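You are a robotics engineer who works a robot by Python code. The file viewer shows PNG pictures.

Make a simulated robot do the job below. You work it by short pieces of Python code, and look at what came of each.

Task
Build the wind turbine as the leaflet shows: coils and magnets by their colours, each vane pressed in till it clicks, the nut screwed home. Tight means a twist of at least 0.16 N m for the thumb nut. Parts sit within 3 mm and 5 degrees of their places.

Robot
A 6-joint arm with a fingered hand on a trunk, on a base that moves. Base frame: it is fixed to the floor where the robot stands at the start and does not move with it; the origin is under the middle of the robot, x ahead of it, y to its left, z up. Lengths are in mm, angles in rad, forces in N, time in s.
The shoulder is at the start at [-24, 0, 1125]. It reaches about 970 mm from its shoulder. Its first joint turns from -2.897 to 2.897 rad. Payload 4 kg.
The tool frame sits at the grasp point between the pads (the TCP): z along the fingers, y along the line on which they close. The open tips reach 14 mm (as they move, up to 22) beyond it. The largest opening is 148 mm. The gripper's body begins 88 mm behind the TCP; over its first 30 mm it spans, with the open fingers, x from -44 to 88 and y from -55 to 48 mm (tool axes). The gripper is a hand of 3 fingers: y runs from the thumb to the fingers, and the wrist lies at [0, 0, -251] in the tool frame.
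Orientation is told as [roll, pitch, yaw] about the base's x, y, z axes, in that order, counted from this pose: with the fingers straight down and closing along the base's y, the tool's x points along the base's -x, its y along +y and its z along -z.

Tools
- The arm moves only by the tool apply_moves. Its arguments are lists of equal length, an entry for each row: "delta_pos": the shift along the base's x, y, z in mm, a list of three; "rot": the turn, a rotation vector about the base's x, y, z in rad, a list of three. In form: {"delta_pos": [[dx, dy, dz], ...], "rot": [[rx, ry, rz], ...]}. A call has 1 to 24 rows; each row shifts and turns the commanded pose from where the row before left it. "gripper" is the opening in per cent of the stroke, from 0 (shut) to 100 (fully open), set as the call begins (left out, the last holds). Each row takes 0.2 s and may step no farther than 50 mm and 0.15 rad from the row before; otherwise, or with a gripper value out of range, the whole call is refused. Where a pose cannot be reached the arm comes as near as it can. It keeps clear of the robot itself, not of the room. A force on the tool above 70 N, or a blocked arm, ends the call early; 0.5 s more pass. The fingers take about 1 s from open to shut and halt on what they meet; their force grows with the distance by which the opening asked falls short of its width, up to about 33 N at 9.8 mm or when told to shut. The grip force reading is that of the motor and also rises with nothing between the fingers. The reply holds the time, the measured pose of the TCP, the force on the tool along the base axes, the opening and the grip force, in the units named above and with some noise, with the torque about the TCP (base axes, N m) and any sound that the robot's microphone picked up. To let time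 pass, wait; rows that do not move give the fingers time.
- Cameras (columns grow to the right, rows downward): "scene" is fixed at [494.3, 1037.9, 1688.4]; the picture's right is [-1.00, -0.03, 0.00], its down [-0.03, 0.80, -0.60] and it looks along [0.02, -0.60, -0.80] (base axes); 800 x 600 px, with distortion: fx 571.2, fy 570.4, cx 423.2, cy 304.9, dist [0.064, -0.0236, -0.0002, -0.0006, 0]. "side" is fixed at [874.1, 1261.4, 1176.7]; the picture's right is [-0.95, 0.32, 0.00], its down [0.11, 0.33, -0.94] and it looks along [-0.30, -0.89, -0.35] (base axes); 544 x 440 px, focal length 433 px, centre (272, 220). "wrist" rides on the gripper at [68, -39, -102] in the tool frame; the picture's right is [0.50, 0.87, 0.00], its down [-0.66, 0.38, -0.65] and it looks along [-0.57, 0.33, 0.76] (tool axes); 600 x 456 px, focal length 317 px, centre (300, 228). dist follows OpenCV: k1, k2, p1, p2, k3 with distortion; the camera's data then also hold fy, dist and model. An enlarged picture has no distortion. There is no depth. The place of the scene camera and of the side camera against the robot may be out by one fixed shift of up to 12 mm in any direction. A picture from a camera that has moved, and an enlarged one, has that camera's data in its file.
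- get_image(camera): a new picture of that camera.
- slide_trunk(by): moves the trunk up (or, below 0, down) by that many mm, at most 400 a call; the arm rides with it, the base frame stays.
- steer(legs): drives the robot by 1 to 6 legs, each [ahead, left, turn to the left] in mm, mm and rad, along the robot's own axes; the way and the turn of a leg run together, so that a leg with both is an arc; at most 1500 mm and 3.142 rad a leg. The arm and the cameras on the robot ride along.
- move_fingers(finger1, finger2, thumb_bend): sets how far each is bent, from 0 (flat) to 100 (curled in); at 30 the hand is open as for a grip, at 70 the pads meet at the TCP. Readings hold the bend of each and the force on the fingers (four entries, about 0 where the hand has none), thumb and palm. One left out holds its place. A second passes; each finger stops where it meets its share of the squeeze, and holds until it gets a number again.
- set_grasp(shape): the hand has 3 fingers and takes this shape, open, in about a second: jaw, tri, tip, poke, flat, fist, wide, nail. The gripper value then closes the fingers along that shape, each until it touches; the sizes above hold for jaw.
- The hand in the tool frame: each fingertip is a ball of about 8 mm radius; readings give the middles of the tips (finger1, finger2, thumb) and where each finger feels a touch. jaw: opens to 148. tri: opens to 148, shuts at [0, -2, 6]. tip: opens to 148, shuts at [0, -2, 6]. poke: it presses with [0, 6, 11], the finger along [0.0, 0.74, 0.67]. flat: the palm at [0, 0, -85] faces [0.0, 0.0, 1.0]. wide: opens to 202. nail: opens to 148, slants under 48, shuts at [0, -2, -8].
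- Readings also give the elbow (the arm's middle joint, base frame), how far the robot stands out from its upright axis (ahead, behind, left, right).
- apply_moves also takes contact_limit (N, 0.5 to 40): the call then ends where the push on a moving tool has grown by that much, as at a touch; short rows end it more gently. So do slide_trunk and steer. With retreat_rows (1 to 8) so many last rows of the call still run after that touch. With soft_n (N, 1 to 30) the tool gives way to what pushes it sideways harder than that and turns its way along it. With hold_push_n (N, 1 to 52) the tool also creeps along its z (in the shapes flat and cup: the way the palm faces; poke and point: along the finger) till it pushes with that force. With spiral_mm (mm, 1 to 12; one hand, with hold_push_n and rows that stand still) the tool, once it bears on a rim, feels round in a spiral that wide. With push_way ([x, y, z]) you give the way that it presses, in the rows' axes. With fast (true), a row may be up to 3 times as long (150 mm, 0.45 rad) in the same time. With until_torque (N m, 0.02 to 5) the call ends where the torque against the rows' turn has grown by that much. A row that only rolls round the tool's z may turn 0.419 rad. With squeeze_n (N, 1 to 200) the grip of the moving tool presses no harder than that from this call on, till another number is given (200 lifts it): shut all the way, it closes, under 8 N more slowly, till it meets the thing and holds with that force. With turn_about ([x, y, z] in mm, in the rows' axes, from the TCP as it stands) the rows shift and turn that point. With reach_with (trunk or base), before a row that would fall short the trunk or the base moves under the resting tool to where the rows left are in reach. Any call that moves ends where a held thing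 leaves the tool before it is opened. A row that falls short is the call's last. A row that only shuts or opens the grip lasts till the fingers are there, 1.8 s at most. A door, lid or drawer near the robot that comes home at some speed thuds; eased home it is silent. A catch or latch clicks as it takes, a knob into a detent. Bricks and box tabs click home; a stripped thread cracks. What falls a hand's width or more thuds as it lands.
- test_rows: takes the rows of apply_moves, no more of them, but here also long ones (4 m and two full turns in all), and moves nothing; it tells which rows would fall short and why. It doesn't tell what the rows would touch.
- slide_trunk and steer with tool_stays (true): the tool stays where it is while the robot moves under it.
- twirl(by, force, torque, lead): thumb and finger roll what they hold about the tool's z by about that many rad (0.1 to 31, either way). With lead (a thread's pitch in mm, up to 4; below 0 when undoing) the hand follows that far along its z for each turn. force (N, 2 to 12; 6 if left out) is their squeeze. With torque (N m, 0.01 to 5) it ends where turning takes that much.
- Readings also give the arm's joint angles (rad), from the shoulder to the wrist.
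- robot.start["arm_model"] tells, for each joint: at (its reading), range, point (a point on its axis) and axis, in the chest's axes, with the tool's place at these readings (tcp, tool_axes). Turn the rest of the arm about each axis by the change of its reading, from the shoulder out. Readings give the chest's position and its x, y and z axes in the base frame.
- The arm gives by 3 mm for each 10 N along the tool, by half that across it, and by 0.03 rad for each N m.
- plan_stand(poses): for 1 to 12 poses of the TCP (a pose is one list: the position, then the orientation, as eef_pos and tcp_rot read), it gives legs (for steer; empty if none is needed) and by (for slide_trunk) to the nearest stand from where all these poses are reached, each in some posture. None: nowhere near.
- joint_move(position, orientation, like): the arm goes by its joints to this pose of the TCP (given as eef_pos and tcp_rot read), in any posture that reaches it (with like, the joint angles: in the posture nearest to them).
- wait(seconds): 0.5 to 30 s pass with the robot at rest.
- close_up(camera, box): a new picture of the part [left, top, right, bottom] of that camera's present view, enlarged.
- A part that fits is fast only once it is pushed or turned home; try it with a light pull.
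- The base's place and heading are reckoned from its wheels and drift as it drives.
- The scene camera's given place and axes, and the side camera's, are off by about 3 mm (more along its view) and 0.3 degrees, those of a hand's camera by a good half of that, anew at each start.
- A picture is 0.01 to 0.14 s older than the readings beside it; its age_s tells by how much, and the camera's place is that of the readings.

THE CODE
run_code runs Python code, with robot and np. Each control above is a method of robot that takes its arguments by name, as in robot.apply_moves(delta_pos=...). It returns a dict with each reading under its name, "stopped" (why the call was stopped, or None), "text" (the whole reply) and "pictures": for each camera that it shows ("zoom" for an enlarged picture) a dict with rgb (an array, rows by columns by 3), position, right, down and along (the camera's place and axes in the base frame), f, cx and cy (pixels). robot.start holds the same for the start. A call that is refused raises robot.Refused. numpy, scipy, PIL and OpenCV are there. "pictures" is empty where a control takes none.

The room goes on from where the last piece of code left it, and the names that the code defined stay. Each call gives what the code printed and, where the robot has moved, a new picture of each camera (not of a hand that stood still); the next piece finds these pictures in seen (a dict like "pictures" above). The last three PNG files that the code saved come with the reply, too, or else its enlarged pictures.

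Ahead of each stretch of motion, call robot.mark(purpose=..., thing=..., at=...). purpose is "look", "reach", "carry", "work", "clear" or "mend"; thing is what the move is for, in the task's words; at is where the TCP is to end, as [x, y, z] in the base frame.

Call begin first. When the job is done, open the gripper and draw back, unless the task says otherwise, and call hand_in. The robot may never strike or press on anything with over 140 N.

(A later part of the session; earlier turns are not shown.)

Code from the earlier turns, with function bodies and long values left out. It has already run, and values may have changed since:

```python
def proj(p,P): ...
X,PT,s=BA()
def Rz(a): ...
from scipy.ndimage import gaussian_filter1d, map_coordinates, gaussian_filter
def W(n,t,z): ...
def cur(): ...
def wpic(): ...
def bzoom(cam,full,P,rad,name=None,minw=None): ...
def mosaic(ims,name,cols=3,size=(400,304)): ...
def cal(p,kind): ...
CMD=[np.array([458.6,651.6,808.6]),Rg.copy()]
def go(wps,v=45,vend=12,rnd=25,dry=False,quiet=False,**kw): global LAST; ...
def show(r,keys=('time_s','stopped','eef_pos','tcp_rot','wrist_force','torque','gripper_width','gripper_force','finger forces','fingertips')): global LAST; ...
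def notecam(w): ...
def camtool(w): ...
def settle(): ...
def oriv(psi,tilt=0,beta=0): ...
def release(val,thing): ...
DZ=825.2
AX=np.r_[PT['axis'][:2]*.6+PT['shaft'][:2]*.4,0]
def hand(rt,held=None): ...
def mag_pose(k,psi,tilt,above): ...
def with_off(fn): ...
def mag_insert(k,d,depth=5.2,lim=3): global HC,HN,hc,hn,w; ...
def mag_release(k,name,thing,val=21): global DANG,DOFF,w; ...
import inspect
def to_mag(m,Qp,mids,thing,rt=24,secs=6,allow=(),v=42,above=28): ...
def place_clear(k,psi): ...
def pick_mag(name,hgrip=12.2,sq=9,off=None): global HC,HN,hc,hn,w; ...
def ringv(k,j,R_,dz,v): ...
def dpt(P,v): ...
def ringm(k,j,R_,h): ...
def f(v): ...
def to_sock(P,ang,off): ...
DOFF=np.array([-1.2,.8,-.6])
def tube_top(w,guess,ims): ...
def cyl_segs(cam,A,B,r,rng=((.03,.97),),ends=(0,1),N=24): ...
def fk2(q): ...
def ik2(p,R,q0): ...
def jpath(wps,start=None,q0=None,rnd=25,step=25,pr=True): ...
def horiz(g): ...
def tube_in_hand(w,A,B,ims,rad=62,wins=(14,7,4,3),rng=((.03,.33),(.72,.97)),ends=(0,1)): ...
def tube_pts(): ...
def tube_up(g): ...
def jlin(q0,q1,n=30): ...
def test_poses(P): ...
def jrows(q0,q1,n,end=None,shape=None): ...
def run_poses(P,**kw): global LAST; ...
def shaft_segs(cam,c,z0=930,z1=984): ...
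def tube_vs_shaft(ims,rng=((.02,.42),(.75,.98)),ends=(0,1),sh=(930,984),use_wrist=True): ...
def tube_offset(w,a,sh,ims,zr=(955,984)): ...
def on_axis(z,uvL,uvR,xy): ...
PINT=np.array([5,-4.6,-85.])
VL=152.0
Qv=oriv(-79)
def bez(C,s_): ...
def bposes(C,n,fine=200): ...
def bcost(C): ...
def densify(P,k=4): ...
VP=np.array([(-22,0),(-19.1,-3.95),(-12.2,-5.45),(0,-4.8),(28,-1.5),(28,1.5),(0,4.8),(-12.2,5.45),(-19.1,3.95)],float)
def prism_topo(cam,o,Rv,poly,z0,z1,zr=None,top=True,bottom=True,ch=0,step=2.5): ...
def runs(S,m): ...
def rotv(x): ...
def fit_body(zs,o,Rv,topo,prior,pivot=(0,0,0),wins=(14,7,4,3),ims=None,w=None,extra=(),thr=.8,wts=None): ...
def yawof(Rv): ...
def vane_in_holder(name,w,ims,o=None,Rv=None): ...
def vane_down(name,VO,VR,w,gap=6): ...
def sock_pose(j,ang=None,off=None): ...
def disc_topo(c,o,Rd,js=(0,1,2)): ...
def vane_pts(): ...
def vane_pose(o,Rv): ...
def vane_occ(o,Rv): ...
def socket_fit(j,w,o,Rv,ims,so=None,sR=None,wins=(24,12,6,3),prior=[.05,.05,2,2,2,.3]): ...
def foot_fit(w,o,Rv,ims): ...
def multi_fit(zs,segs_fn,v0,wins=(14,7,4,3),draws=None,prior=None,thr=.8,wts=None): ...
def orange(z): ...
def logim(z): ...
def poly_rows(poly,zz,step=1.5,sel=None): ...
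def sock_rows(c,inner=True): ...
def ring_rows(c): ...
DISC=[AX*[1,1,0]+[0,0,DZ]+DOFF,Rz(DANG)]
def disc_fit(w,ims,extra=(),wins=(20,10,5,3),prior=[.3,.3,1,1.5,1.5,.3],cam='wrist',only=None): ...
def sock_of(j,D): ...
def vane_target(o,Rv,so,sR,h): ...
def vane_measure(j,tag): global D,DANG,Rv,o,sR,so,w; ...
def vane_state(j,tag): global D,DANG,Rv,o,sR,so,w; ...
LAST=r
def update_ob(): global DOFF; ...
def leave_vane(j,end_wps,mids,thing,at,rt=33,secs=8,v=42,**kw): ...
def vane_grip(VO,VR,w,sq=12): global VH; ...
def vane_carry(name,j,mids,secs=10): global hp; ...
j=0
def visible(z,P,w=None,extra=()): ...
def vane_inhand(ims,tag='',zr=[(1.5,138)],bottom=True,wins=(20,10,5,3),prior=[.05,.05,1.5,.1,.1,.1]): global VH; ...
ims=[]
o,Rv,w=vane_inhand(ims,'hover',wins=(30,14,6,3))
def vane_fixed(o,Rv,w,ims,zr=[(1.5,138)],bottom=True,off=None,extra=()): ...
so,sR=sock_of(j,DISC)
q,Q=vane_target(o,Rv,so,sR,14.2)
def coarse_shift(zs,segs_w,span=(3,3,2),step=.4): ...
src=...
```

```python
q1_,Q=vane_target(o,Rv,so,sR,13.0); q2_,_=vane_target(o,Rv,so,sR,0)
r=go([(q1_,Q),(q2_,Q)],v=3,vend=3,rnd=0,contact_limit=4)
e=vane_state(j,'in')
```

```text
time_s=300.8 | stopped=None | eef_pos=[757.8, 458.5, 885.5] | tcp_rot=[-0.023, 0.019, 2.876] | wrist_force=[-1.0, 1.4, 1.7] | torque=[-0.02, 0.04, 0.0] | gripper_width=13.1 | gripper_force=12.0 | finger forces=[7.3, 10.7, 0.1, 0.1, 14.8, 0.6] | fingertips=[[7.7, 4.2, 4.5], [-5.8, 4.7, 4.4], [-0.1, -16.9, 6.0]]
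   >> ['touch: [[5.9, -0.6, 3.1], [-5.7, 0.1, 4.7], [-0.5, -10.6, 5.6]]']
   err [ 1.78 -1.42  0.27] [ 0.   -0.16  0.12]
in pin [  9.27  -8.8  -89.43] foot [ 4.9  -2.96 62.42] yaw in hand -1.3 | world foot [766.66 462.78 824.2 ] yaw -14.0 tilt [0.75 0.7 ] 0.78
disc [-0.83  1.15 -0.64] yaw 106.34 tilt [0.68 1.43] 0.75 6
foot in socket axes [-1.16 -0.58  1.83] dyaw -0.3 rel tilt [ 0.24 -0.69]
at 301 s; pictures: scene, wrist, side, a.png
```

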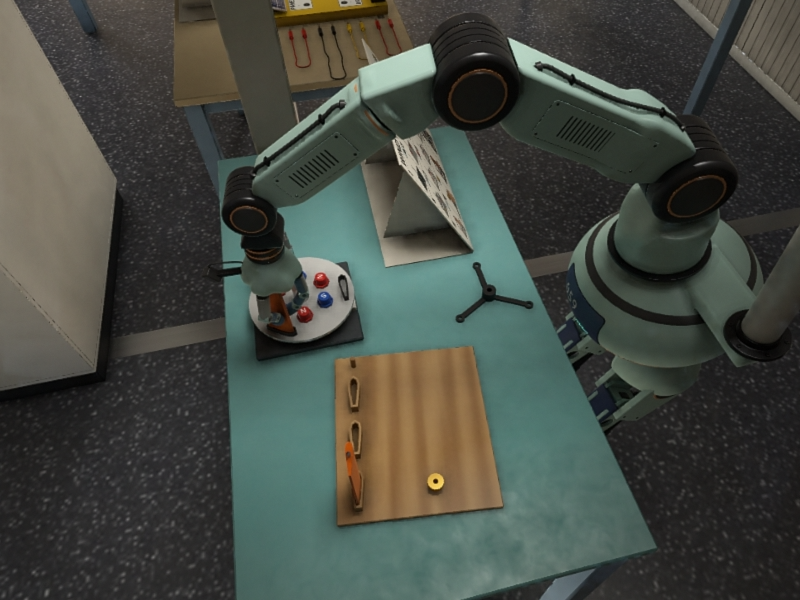

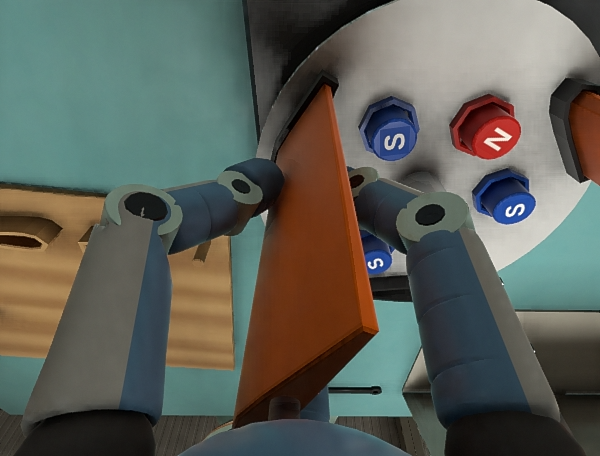

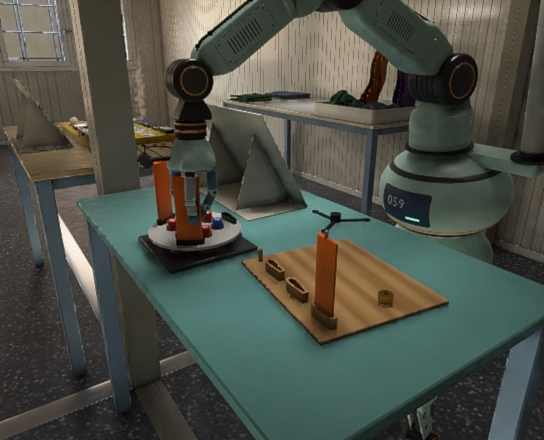

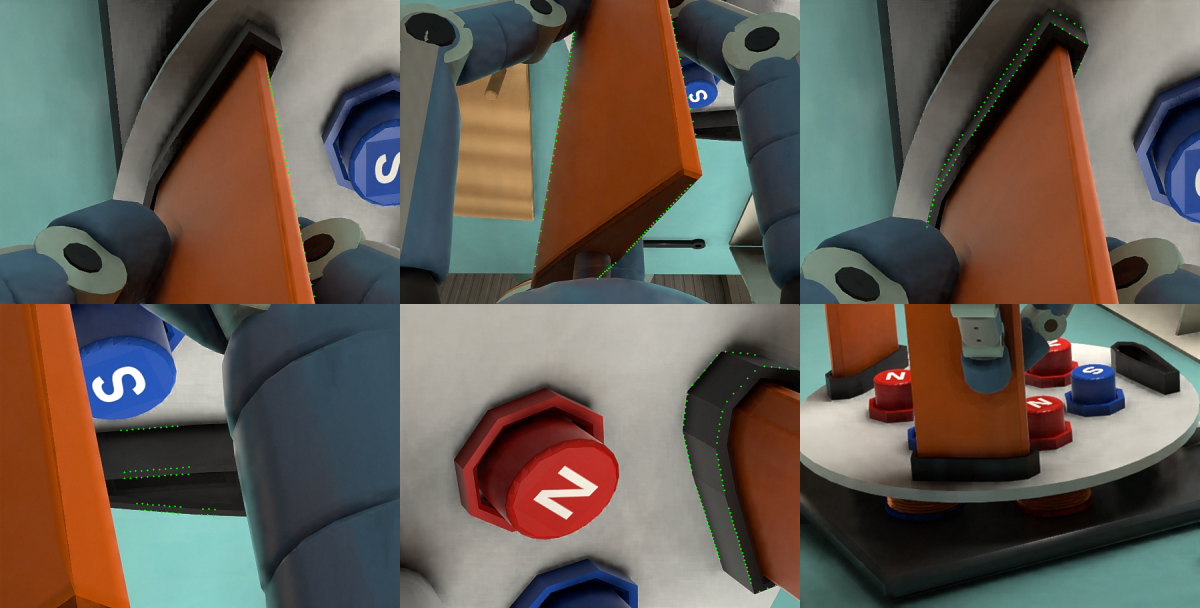

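```python
def vane_press(n=5):
    global LAST
    robot.mark(purpose='work',thing='vane',at=(CMD[0]-[0,0,3]).tolist())
    r=robot.apply_moves(delta_pos=[[0,0,-1.6]]*n,rot=[[0,0,0]]*n,contact_limit=16); LAST=r; show(r); print('HEARD',r.get('heard'))
    CMD[:]=cur() if r['stopped'] else [CMD[0]-[0,0,1.6*n],CMD[1]]; return r
r=vane_press()
```

```text
time_s=302.2 | stopped=None | eef_pos=[759.1, 461.3, 883.6] | tcp_rot=[-0.024, 0.017, 2.875] | wrist_force=[-0.9, 1.7, 13.7] | torque=[0.05, -0.06, -0.02] | gripper_width=14.0 | gripper_force=11.7 | finger forces=[8.3, 12.2, 0.0, 0.0, 18.1, 1.3] | fingertips=[[7.5, 4.1, 3.2], [-6.0, 5.1, 2.9], [-0.1, -16.9, 6.0]]
   >> ['touch: [[4.7, -0.2, 5.7], [-5.3, -1.2, 5.9], [0.1, -10.6, 4.2]]', 'heard: snap']
HEARD snap
at 302 s; pictures: scene, wrist, side
```

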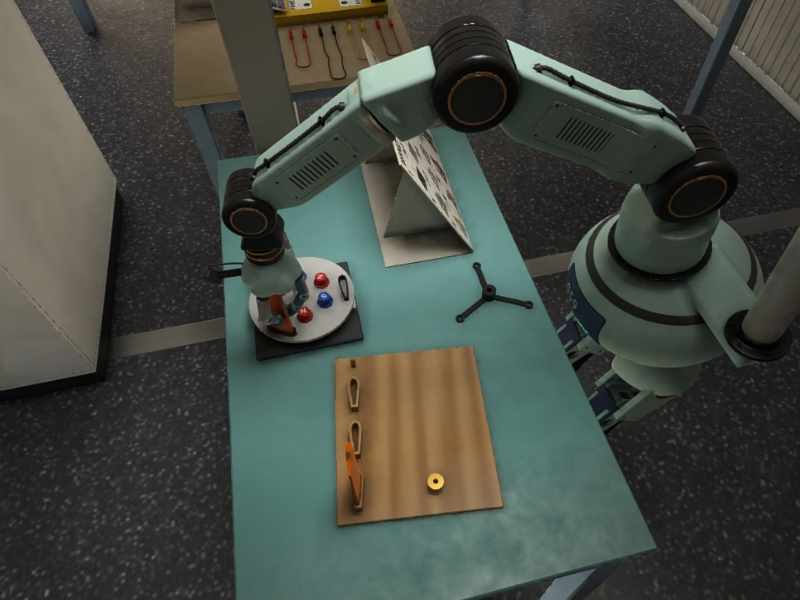

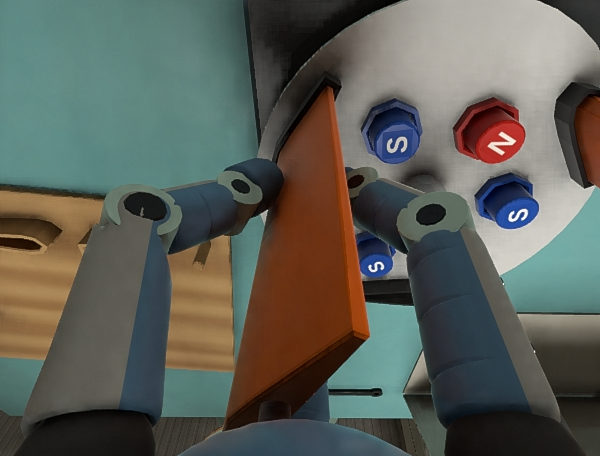

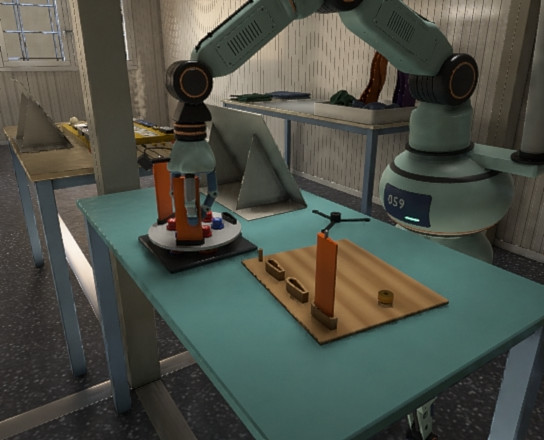

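```python
def vane_pull(j,un=7.0):
    r=go([(CMD[0]+[0,0,un],CMD[1])],v=4,vend=3,rnd=0)
    r=go([(CMD[0]+[0,0,7],CMD[1])],v=2,vend=2,rnd=0,contact_limit=3)
    return r,vane_state(j,'pulled')
r,e=vane_pull(j)
```

```text
time_s=303.0 | stopped=None | eef_pos=[756.7, 460.0, 884.9] | tcp_rot=[-0.024, 0.013, 2.875] | wrist_force=[0.3, 0.5, 0.8] | torque=[0.03, -0.03, -0.01] | gripper_width=13.9 | gripper_force=11.8 | finger forces=[6.8, 10.2, 0.0, 0.0, 16.4, 0.6] | fingertips=[[7.5, 4.1, 3.2], [-5.6, 4.4, 4.0], [-0.1, -16.9, 6.0]]
   >> ['touch: [[6.5, 0.1, 4.5], [-4.8, 0.2, 4.8], [0.3, -11.6, 5.5]]']
   err [0.68 0.08 0.67] [0.15 0.16 0.06]
time_s=304.4 | stopped=stopped in row 4: the force on the tool changed by as much as was asked; the commanded pose now lies on the row's line, as far along as the tool got | eef_pos=[757.5, 460.2, 889.1] | tcp_rot=[-0.021, 0.015, 2.875] | wrist_force=[-0.8, -1.3, -2.4] | torque=[-0.06, 0.01, 0.01] | gripper_width=13.5 | gripper_force=11.6 | finger forces=[7.1, 9.9, 0.1, 0.0, 13.8, 0.7] | fingertips=[[6.8, 4.4, 4.7], [-5.6, 4.4, 4.0], [-0.1, -16.9, 6.0]]
   >> ['touch: [[6.0, 0.6, 4.4], [-4.9, 0.0, 3.7], [-0.5, -11.2, 5.4]]', "stopped in row 4: the force on the tool changed by as much as was asked; the commanded pose now lies on the row's line, as far along as the tool got"]
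   err [0. 0. 0.] [0. 0. 0.]
pulled pin [  8.95  -6.6  -89.3 ] foot [ 5.26 -3.99 62.66] yaw in hand -1.4 | world foot [766.59 461.43 824.84] yaw -13.8 tilt [ 0.47 -0.27] 0.8
disc [-0.63 -0.22 -1.7 ] yaw 106.25 tilt [ 0.49 -0.1 ] 0.74 6
foot in socket axes [-1.54 -0.61  1.36] dyaw -0.01 rel tilt [ 0.01 -0.17]
at 304 s; pictures: scene, wrist, side, a.png
```

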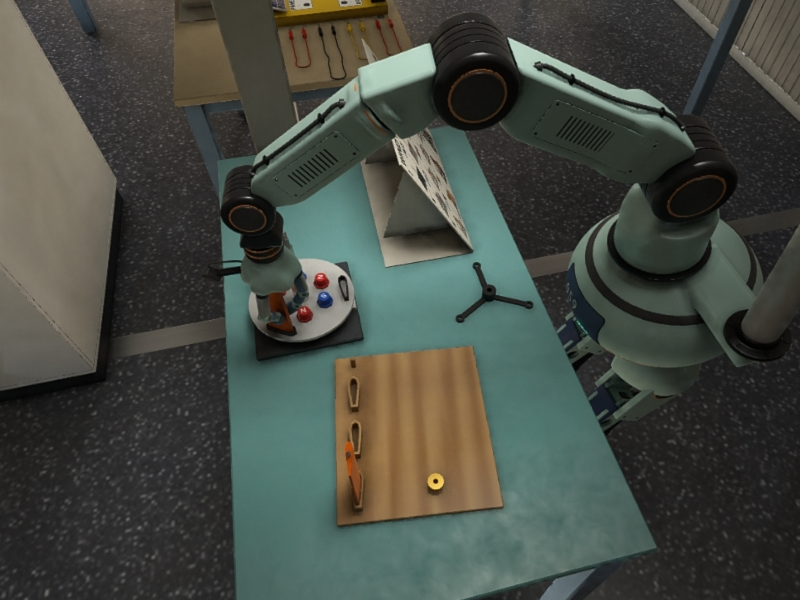

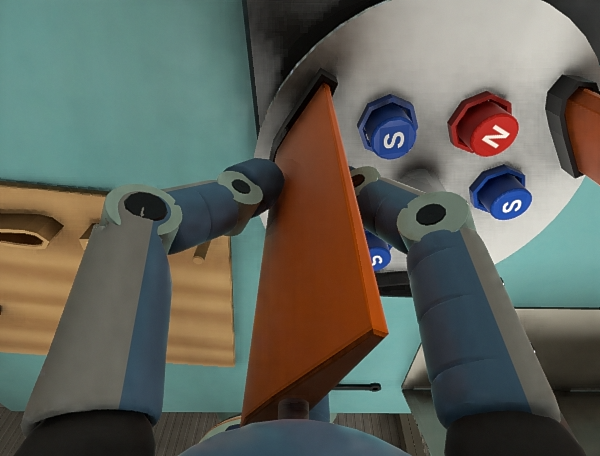

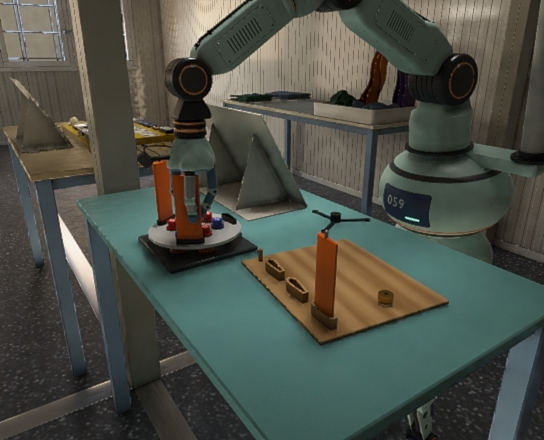

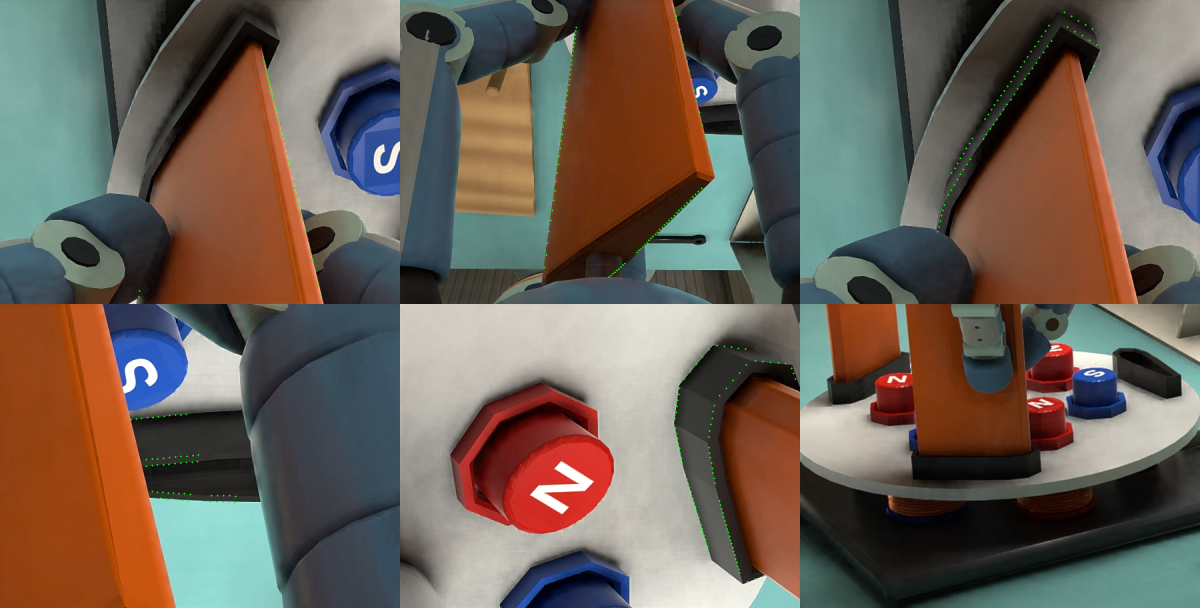

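```python
update_ob(); release(34,'vane')
name='v3'; hv=PT[name]+DOFF-Qv@PINT+[0,0,85+26]
r=leave_vane(0,[(hv+[0,0,8],Qv),(hv,Qv)],[(W(845,285,1012),oriv(-180)),(W(800,450,990),oriv(-115))],'vane',hv-[0,0,115])
w=settle(); notecam(w); ims=[]; VO,VR=vane_in_holder(name,w,ims); p,R=camtool(w); print((VO+VR@[0,0,VL]-p)@R)
for j_ in (2,0):
    so_,sR_=sock_pose(j_,off=np.array([-.3,1.2,0])); vane_fixed(so_,sR_,w,ims,zr=[(20,138)],bottom=False,off=np.zeros(3))
mosaic(ims,'a.png',3)
```

```text
time_s=305.5 | stopped=None | wrist_force=[-0.1, -0.6, 0.8] | gripper_width=49.6 | finger forces=[0.0, 0.1, 0.1, 0.0, 0.0, 0.0]
   >> ['mean force: [-0.19, -0.35, -0.87]']
opt 154 570 -> 569 [[846, 277, 1008, -173], [811, 425, 988, -112], [783, 548, 973, -79], [783, 548, 965, -79]]
clear [('vs0', (8.8, 'f1', [853, 241, 972])), ('shaft', (21.4, 'palm', [853, 241, 902])), ('v3', (23.7, 'th', [783, 548, 965])), ('tube', (29.6, 'palm', [853, 241, 902])), ('mS1', (42.8, 'f1', [853, 241, 902])), ('mN3', (42.9, 'f2', [853, 241, 902]))] reach 612 642
clear [('vs0', (-4.7, 'palm', [853, 241, 888])), ('tube', (21.0, 'palm', [853, 241, 888])), ('shaft', (21.4, 'palm', [853, 241, 888])), ('v3', (23.7, 'th', [783, 548, 965])), ('mS1', (29.0, 'f1', [853, 241, 888])), ('mN3', (29.5, 'f2', [853, 241, 888]))] reach 612 642
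time_s=310.2 | stopped=None | eef_pos=[609.2, 736.5, 965.5] | tcp_rot=[0.004, -0.001, -1.377] | wrist_force=[-0.5, 0.5, 0.9] | torque=[-0.03, 0.02, 0.01] | gripper_width=49.7 | gripper_force=0.1 | finger forces=[0.0, 0.1, 0.0, 0.0, 0.0, 0.0] | fingertips=[[27.7, 15.2, 5.5], [-27.9, 15.9, 5.8], [0.4, -34.5, 6.1]]
   err [ 0.26 -0.83 -1.24] [-0.01 -0.24  0.1 ]
v3 pin [-1.66  0.16 -0.17] yaw 98.33 tilt [ 0.17 -0.17] 0.91
[ 3.47 -3.97 24.84]
fixed cams: foot [808.74 326.26 826.51] yaw -132.4 tilt [-0.22  0.84] 0.89
fixed cams: foot [768.22 462.56 826.15] yaw -14.3 tilt [0.09 0.25] 0.79
at 310 s; pictures: scene, wrist, side, a.png
```

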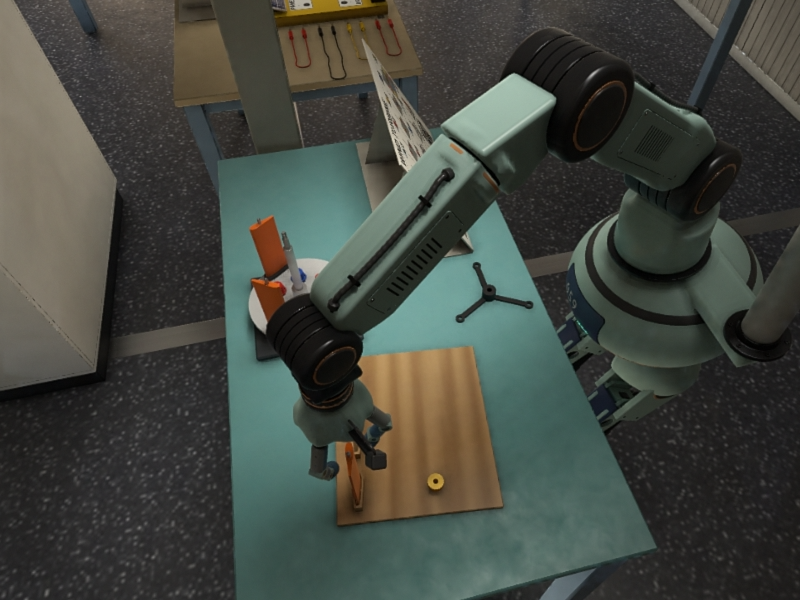

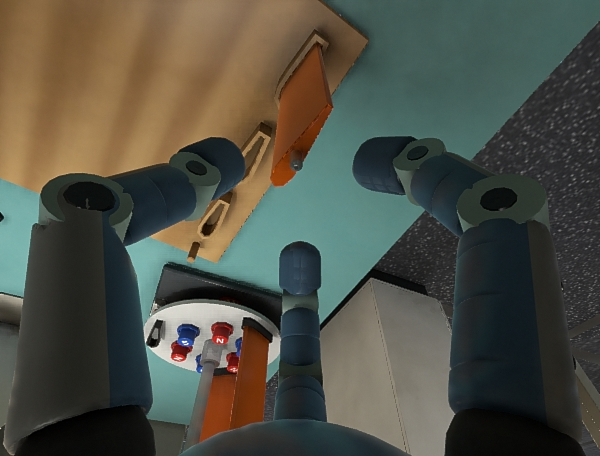

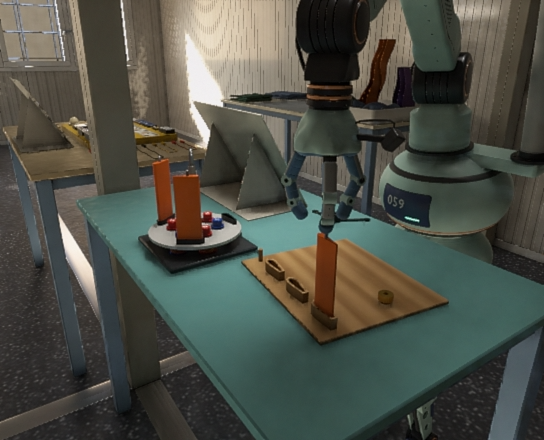

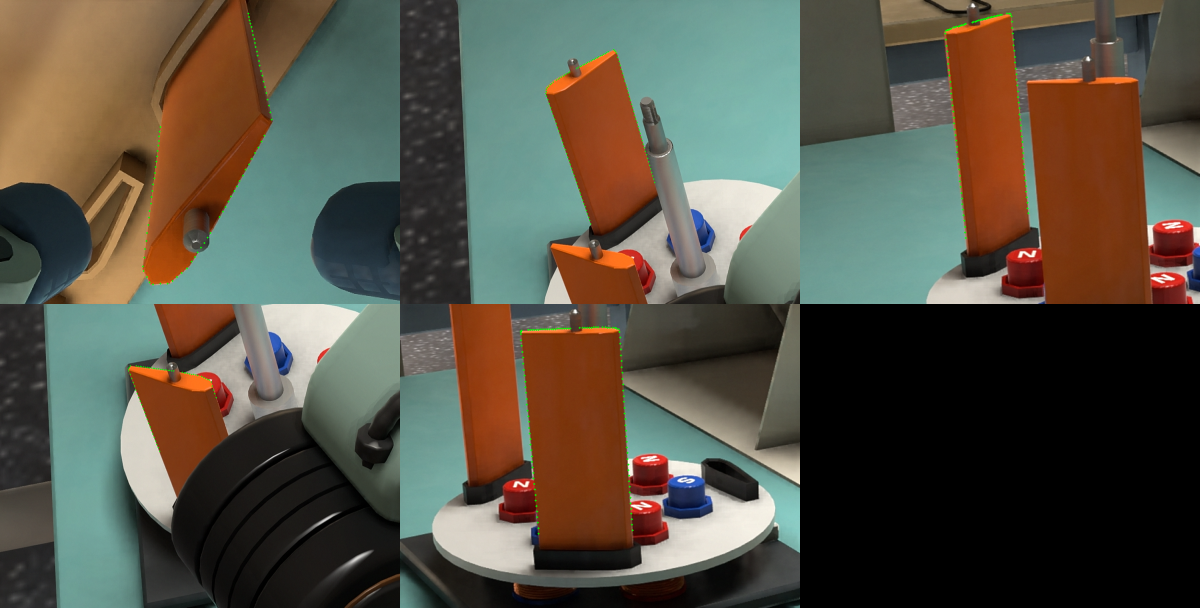

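```python
VO,VR,w=vane_down(name,VO,VR,w,gap=1)
vane_grip(VO,VR,w)
assert min(LAST['finger forces'][i] for i in (0,1,4))>4
j=1; DISC[:]=[AX*[1,1,0]+[-1,.5,DZ-.6],Rz(106.3)]
e=vane_carry('v3',1,[(W(760,400,912),oriv(-78)),(W(738,240,920),oriv(-72))],secs=6)
```

```text
time_s=311.8 | stopped=None | eef_pos=[611.8, 735.3, 856.3] | tcp_rot=[0.004, -0.001, -1.379] | wrist_force=[0.8, 0.0, 0.2] | torque=[0.02, 0.0, 0.02] | gripper_width=49.7 | gripper_force=0.1 | finger forces=[0.0, 0.0, 0.0, 0.1, 0.0, 0.0] | fingertips=[[27.7, 15.2, 5.5], [-27.9, 15.9, 5.8], [0.4, -34.5, 6.1]]
   err [ 1.52 -0.51 -1.6 ] [-0.01 -0.24 -0.34]
pin in tool [  5.18  -5.11 -83.81] at tips [ 5.26 -5.43  8.19] yaw 98.14310548756164 [0.06 0.03] 0.97
time_s=312.9 | stopped=None | eef_pos=[609.9, 734.6, 851.4] | tcp_rot=[0.004, -0.001, -1.379] | wrist_force=[0.0, 0.2, 2.2] | torque=[0.03, 0.02, 0.02] | gripper_width=49.7 | gripper_force=0.0 | finger forces=[0.0, 0.0, 0.0, 0.0, 0.0, 2.3] | fingertips=[[27.7, 15.2, 5.5], [-27.9, 15.9, 5.8], [0.4, -34.5, 6.1]]
   err [ 0.41 -1.06  0.29] [-0.01 -0.24 -0.34]
time_s=315.2 | stopped=None | eef_pos=[610.0, 734.5, 851.1] | tcp_rot=[0.004, -0.001, -1.379] | wrist_force=[0.1, 0.3, 2.0] | torque=[-0.02, 0.0, -0.02] | gripper_width=9.6 | gripper_force=11.9 | finger forces=[6.7, 9.4, 0.0, 0.0, 12.1, 3.9] | fingertips=[[7.4, 6.3, 3.9], [-7.2, 5.5, 6.7], [0.4, -14.8, 6.3]]
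   >> ['mean force: [-0.52, -0.21, 0.82]', 'touch: [[5.1, 1.1, 3.9], [-4.8, 0.2, 6.1], [0.2, -10.1, 6.0]]']
gripped pin [  4.62  -3.19 -90.32] foot [ 4.89 -3.75 61.68] yaw in hand 1.6 | world foot [605.5  738.44 788.01] yaw 99.4 tilt [-0.04 -0.05] 0.96
[744.42 164.8  909.31] [  0.22  -0.1  -72.12]
opt 139 439 -> 436 [[782, 547, 906, -79], [768, 419, 905, -97], [757, 314, 908, -95], [744, 165, 919, -72], [744, 165, 909, -72]]
clear [('sock1', (9.4, 'held', [744, 165, 909])), ('disc', (22.4, 'held', [744, 165, 909])), ('shaft', (25.3, 'palm', [745, 171, 916])), ('mS3', (26.0, 'held', [748, 210, 916])), ('mN1', (26.7, 'held', [744, 165, 909])), ('v2h', (29.5, 'held', [782, 547, 862]))] reach 535 610
time_s=318.7 | stopped=None | eef_pos=[675.7, 356.7, 910.9] | tcp_rot=[0.003, -0.007, -1.261] | wrist_force=[-0.4, 0.5, -0.1] | torque=[0.02, 0.02, 0.0] | gripper_width=10.8 | gripper_force=12.1 | finger forces=[6.2, 10.0, 0.1, 0.1, 14.9, 3.6] | fingertips=[[8.0, 4.9, 3.8], [-6.9, 5.4, 5.2], [0.3, -15.8, 6.6]]
   >> ['touch: [[6.9, -1.2, 3.9], [-6.0, -0.3, 5.3], [-0.7, -10.9, 6.0]]']
   err [ 1.8  -0.57  0.2 ] [-0.3  -0.05 -0.13]
hover pin [  4.68  -3.25 -90.39] foot [ 6.19 -6.16 61.6 ] yaw in hand -0.3 | world foot [665.8  361.11 849.38] yaw 108.0 tilt [1.   0.04] 0.91
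disc [-2.07  2.56 -1.14] yaw 106.4 tilt [-0.04 -0.11] 0.73 5
foot in socket axes [ 0.52  2.53 25.43] dyaw 1.63 rel tilt [-0.15 -1.04]
at 319 s; pictures: scene, wrist, side, a.png
```

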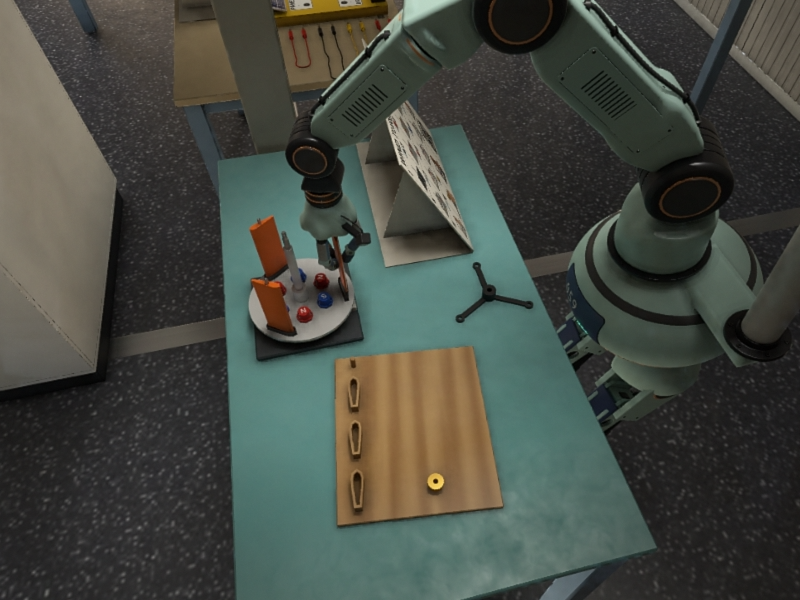

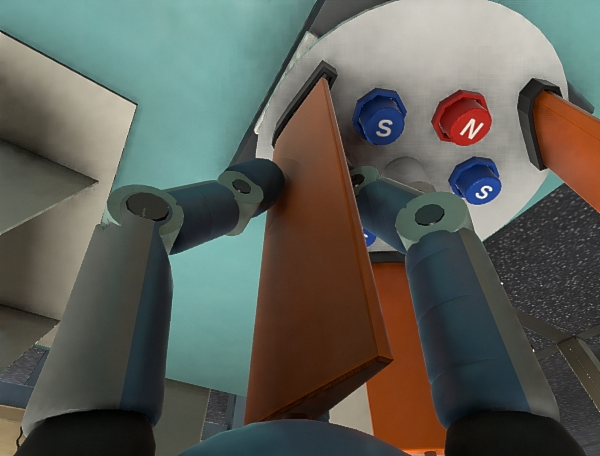

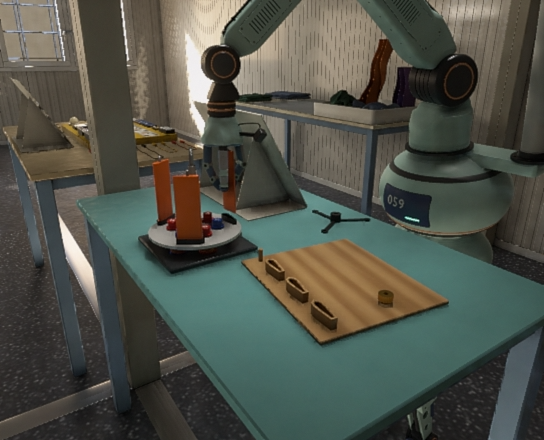

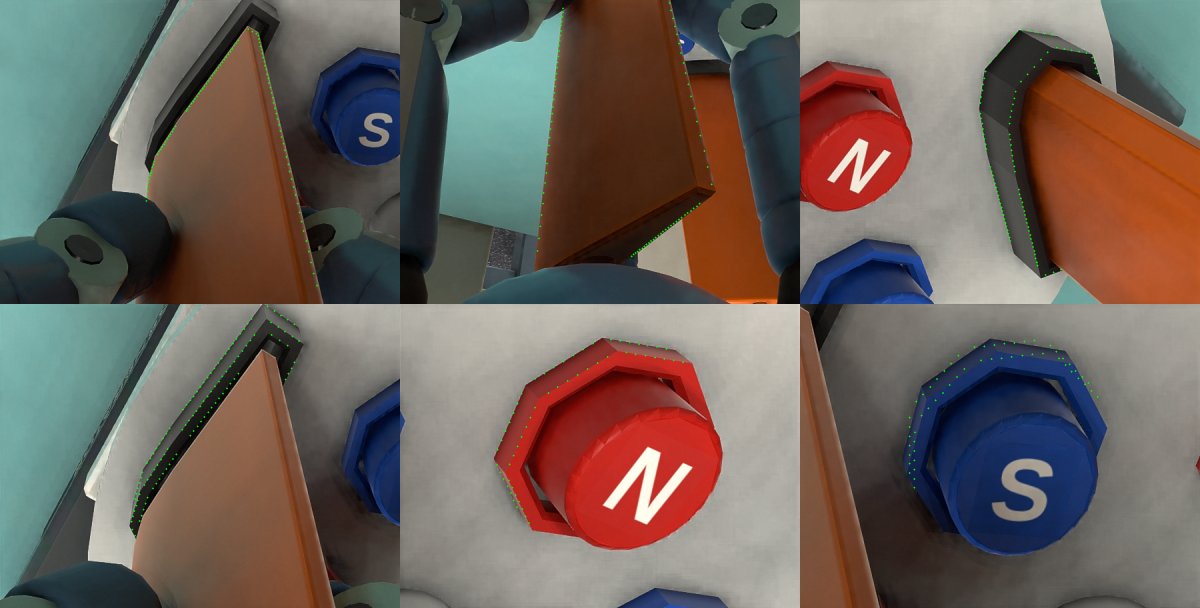

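```python
exec(src.replace("Rz(60*k_)@[48,0,0],Rz(60*k_),24","Rz(60*k_)@[48,0,0],np.eye(3),24"))
e=vane_measure(j,'hover')
q,Q=vane_target(o,Rv,so,sR,14.2)
r=go([(q,Q)],v=6,vend=3,rnd=0)
e=vane_measure(j,'near')
```

```text
hover pin [  4.61  -3.2  -90.35] foot [ 6.18 -6.17 61.64] yaw in hand -0.3 | world foot [665.81 361.1  849.33] yaw 108.0 tilt [1.02 0.02] 0.92
disc [-2.07  2.5  -0.86] yaw 106.41 tilt [-0.25  0.09] 0.87 5
foot in socket axes [ 0.47  2.45 25.31] dyaw 1.57 rel tilt [-0.42 -1.2 ]
time_s=319.5 | stopped=None | eef_pos=[674.7, 356.3, 899.2] | tcp_rot=[0.026, -0.008, -1.284] | wrist_force=[-0.1, -0.2, -0.4] | torque=[0.01, -0.03, 0.0] | gripper_width=10.8 | gripper_force=12.2 | finger forces=[6.2, 10.1, 0.0, 0.0, 15.0, 3.5] | fingertips=[[8.0, 4.9, 3.8], [-6.9, 5.4, 5.2], [0.3, -15.8, 6.6]]
   >> ['touch: [[6.6, -0.9, 4.6], [-6.8, 0.0, 5.4], [0.2, -11.7, 5.9]]']
   err [-0.25 -1.09 -0.57] [ 0.1  -0.05  0.13]
near pin [  4.02  -2.7  -89.84] foot [ 6.64 -6.85 62.11] yaw in hand 0.1 | world foot [668.14 360.4  837.78] yaw 106.3 tilt [ 0.33 -0.56] 0.79
disc [-0.93  1.27 -0.44] yaw 106.35 tilt [-0.18  0.01] 0.92 6
foot in socket axes [ 0.61  1.21 13.27] dyaw -0.04 rel tilt [-0.69 -0.32]
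at 320 s; pictures: scene, wrist, side, a.png
```

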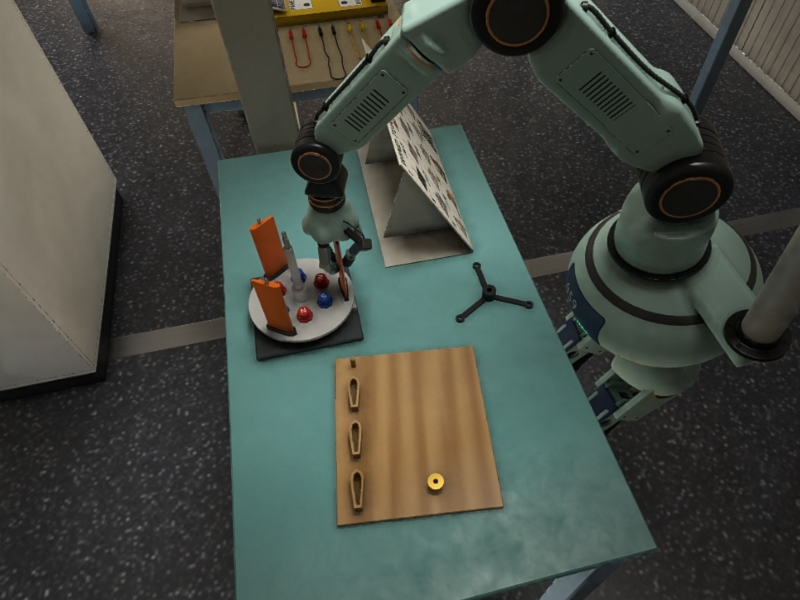

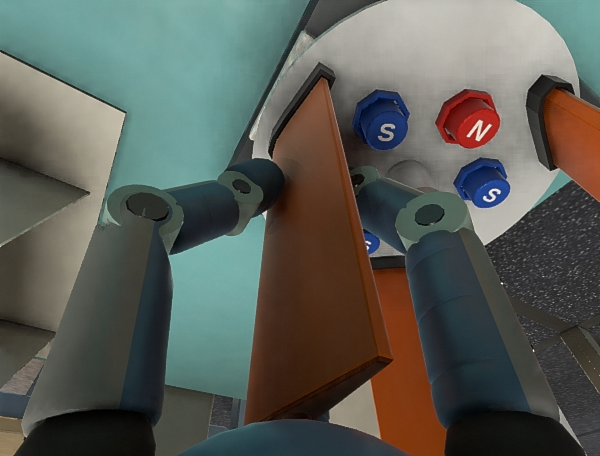

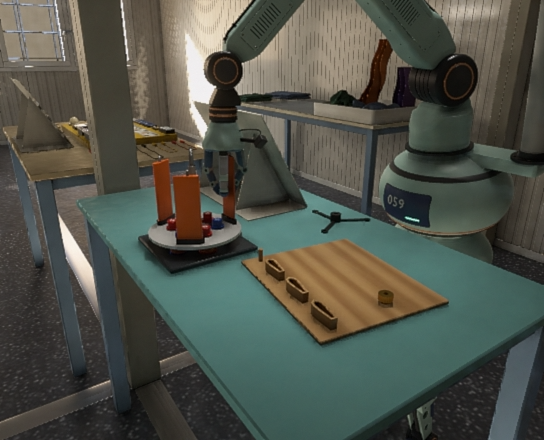

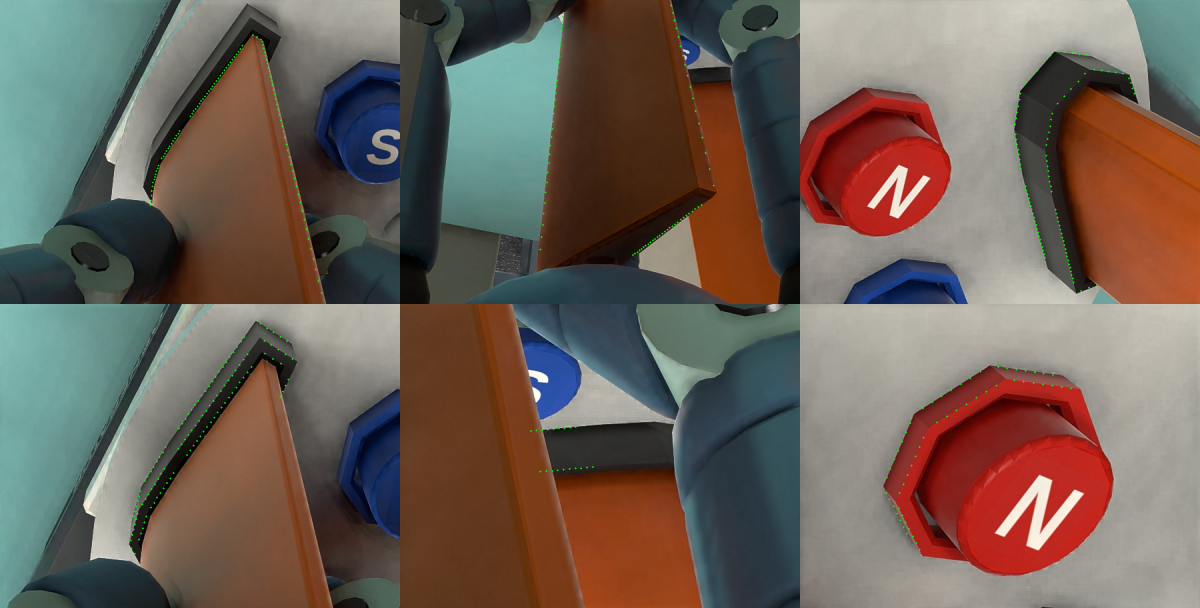

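```python
q=CMD[0]-sR@[.3,.75,0]; Q=CMD[1]
r=go([(q-[0,0,.5],Q),(q-[0,0,13.5],Q)],v=3,vend=3,rnd=0,contact_limit=4)
e=vane_state(j,'in')
```

```text
time_s=320.8 | stopped=None | eef_pos=[675.7, 356.7, 885.0] | tcp_rot=[0.026, -0.008, -1.285] | wrist_force=[0.4, 0.4, 0.9] | torque=[0.03, 0.0, 0.02] | gripper_width=10.7 | gripper_force=12.1 | finger forces=[6.4, 10.3, 0.0, 0.0, 15.3, 4.0] | fingertips=[[8.0, 4.9, 3.8], [-7.2, 4.7, 4.3], [0.3, -15.8, 6.6]]
   >> ['touch: [[7.6, -0.5, 5.0], [-5.6, 0.8, 5.0], [-0.7, -11.0, 6.5]]']
   err [-0.05 -0.61 -1.27] [ 0.1  -0.05  0.07]
in pin [  4.    -3.04 -89.89] foot [ 3.37 -3.55 62.14] yaw in hand 0.7 | world foot [672.84 358.49 824.2 ] yaw 105.7 tilt [-1.41  0.2 ] 0.87
disc [-0.95  1.86 -0.54] yaw 106.23 tilt [-1.02 -0.24] 0.91 6
foot in socket axes [-3.28 -2.59  0.99] dyaw -0.53 rel tilt [0.53 0.25]
at 321 s; pictures: scene, wrist, side, a.png
```

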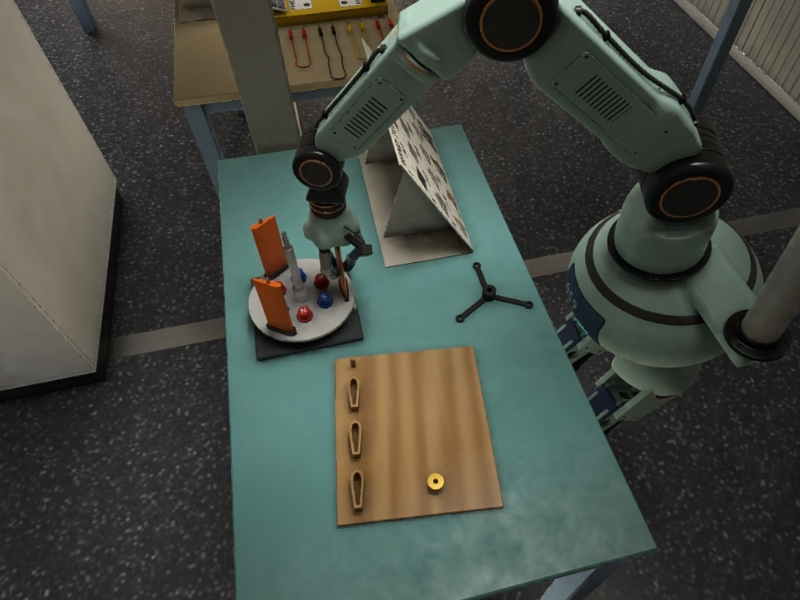

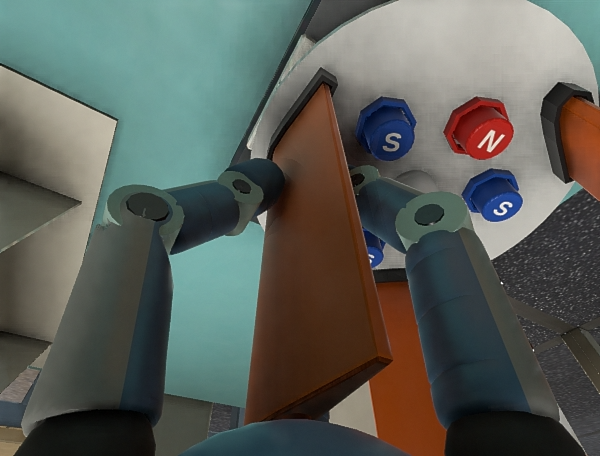

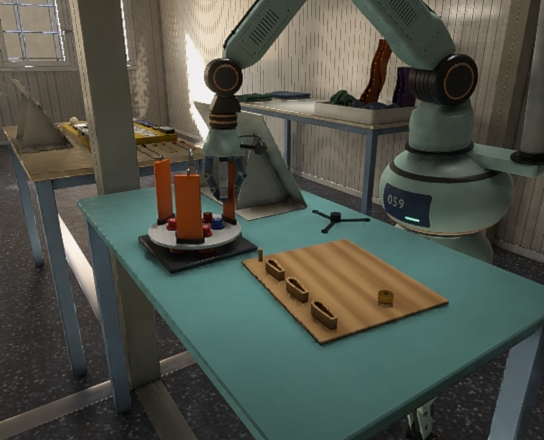

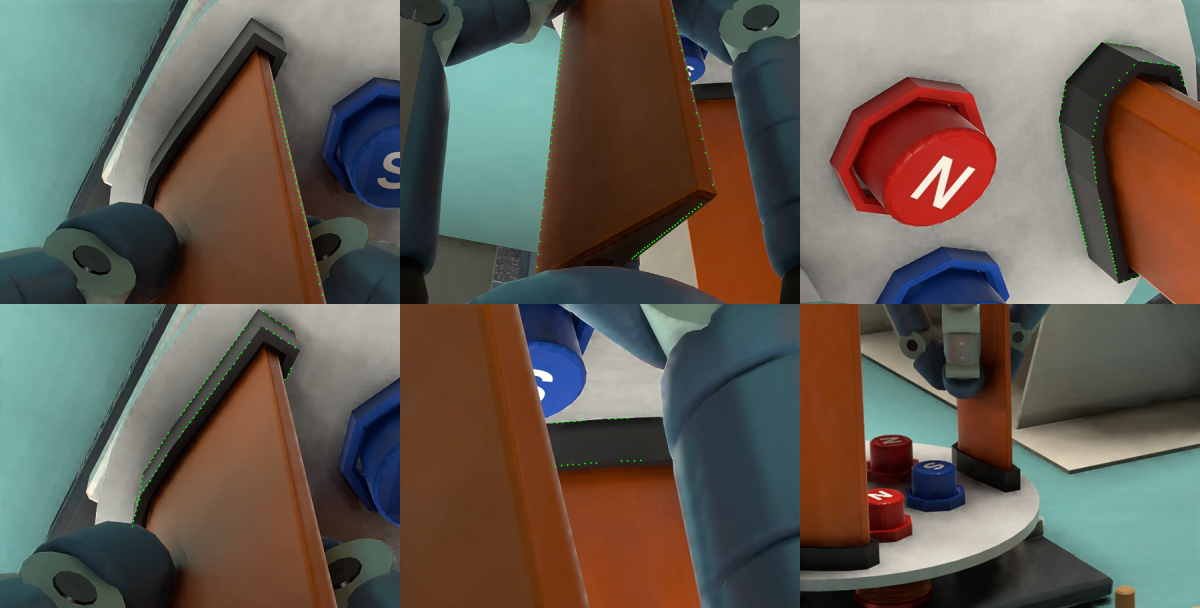

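```python
r=vane_press()
if r.get('heard'): r,e=vane_pull(j)
```

```text
time_s=322.1 | stopped=None | eef_pos=[674.9, 356.0, 883.2] | tcp_rot=[0.032, -0.005, -1.286] | wrist_force=[-1.2, -0.1, 16.9] | torque=[0.08, 0.01, 0.0] | gripper_width=11.2 | gripper_force=12.3 | finger forces=[7.6, 11.9, 0.0, 0.1, 17.2, 11.2] | fingertips=[[8.0, 4.1, 3.6], [-7.2, 4.7, 4.3], [0.3, -15.8, 6.6]]
   >> ['touch: [[7.0, -1.1, 3.9], [-6.2, -0.4, 5.2], [-0.1, -10.9, 5.9]]', 'heard: snap']
HEARD snap
time_s=322.8 | stopped=None | eef_pos=[675.8, 356.0, 885.6] | tcp_rot=[0.028, -0.006, -1.284] | wrist_force=[-1.2, -0.7, 2.7] | torque=[0.02, 0.04, 0.0] | gripper_width=11.2 | gripper_force=12.1 | finger forces=[6.6, 10.7, 0.0, 0.0, 16.9, 5.1] | fingertips=[[8.0, 4.1, 3.6], [-7.2, 4.7, 4.3], [0.3, -15.8, 6.6]]
   >> ['touch: [[6.8, -1.2, 4.9], [-5.9, 0.0, 4.6], [0.7, -11.6, 5.5]]']
   err [ 0.05 -1.31  0.33] [ 0.25 -0.13  0.13]
time_s=324.0 | stopped=stopped in row 3: the force on the tool changed by as much as was asked; the commanded pose now lies on the row's line, as far along as the tool got | eef_pos=[676.7, 355.7, 885.7] | tcp_rot=[0.023, -0.006, -1.285] | wrist_force=[-2.1, 0.1, -1.4] | torque=[-0.03, 0.11, 0.01] | gripper_width=11.2 | gripper_force=12.4 | finger forces=[6.2, 9.7, 0.0, 0.0, 16.8, 3.4] | fingertips=[[8.0, 4.1, 3.6], [-7.2, 4.7, 4.3], [0.3, -15.8, 6.6]]
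   >> ['touch: [[7.0, -1.2, 4.5], [-5.5, 0.1, 5.5], [0.2, -11.2, 6.5]]', "stopped in row 3: the force on the tool changed by as much as was asked; the commanded pose now lies on the row's line, as far along as the tool got"]
   err [0. 0. 0.] [0. 0. 0.]
pulled pin [  3.67  -2.23 -89.54] foot [ 3.13 -4.38 62.49] yaw in hand 0.6 | world foot [673.77 355.81 823.83] yaw 105.8 tilt [-0.68  0.49] 0.88
disc [-0.56  0.27 -0.97] yaw 106.74 tilt [-0.2   0.28] 0.88 5
foot in socket axes [-3.75 -2.76 -0.26] dyaw -0.91 rel tilt [0.33 0.4 ]
at 324 s; pictures: scene, wrist, side, a.png
```

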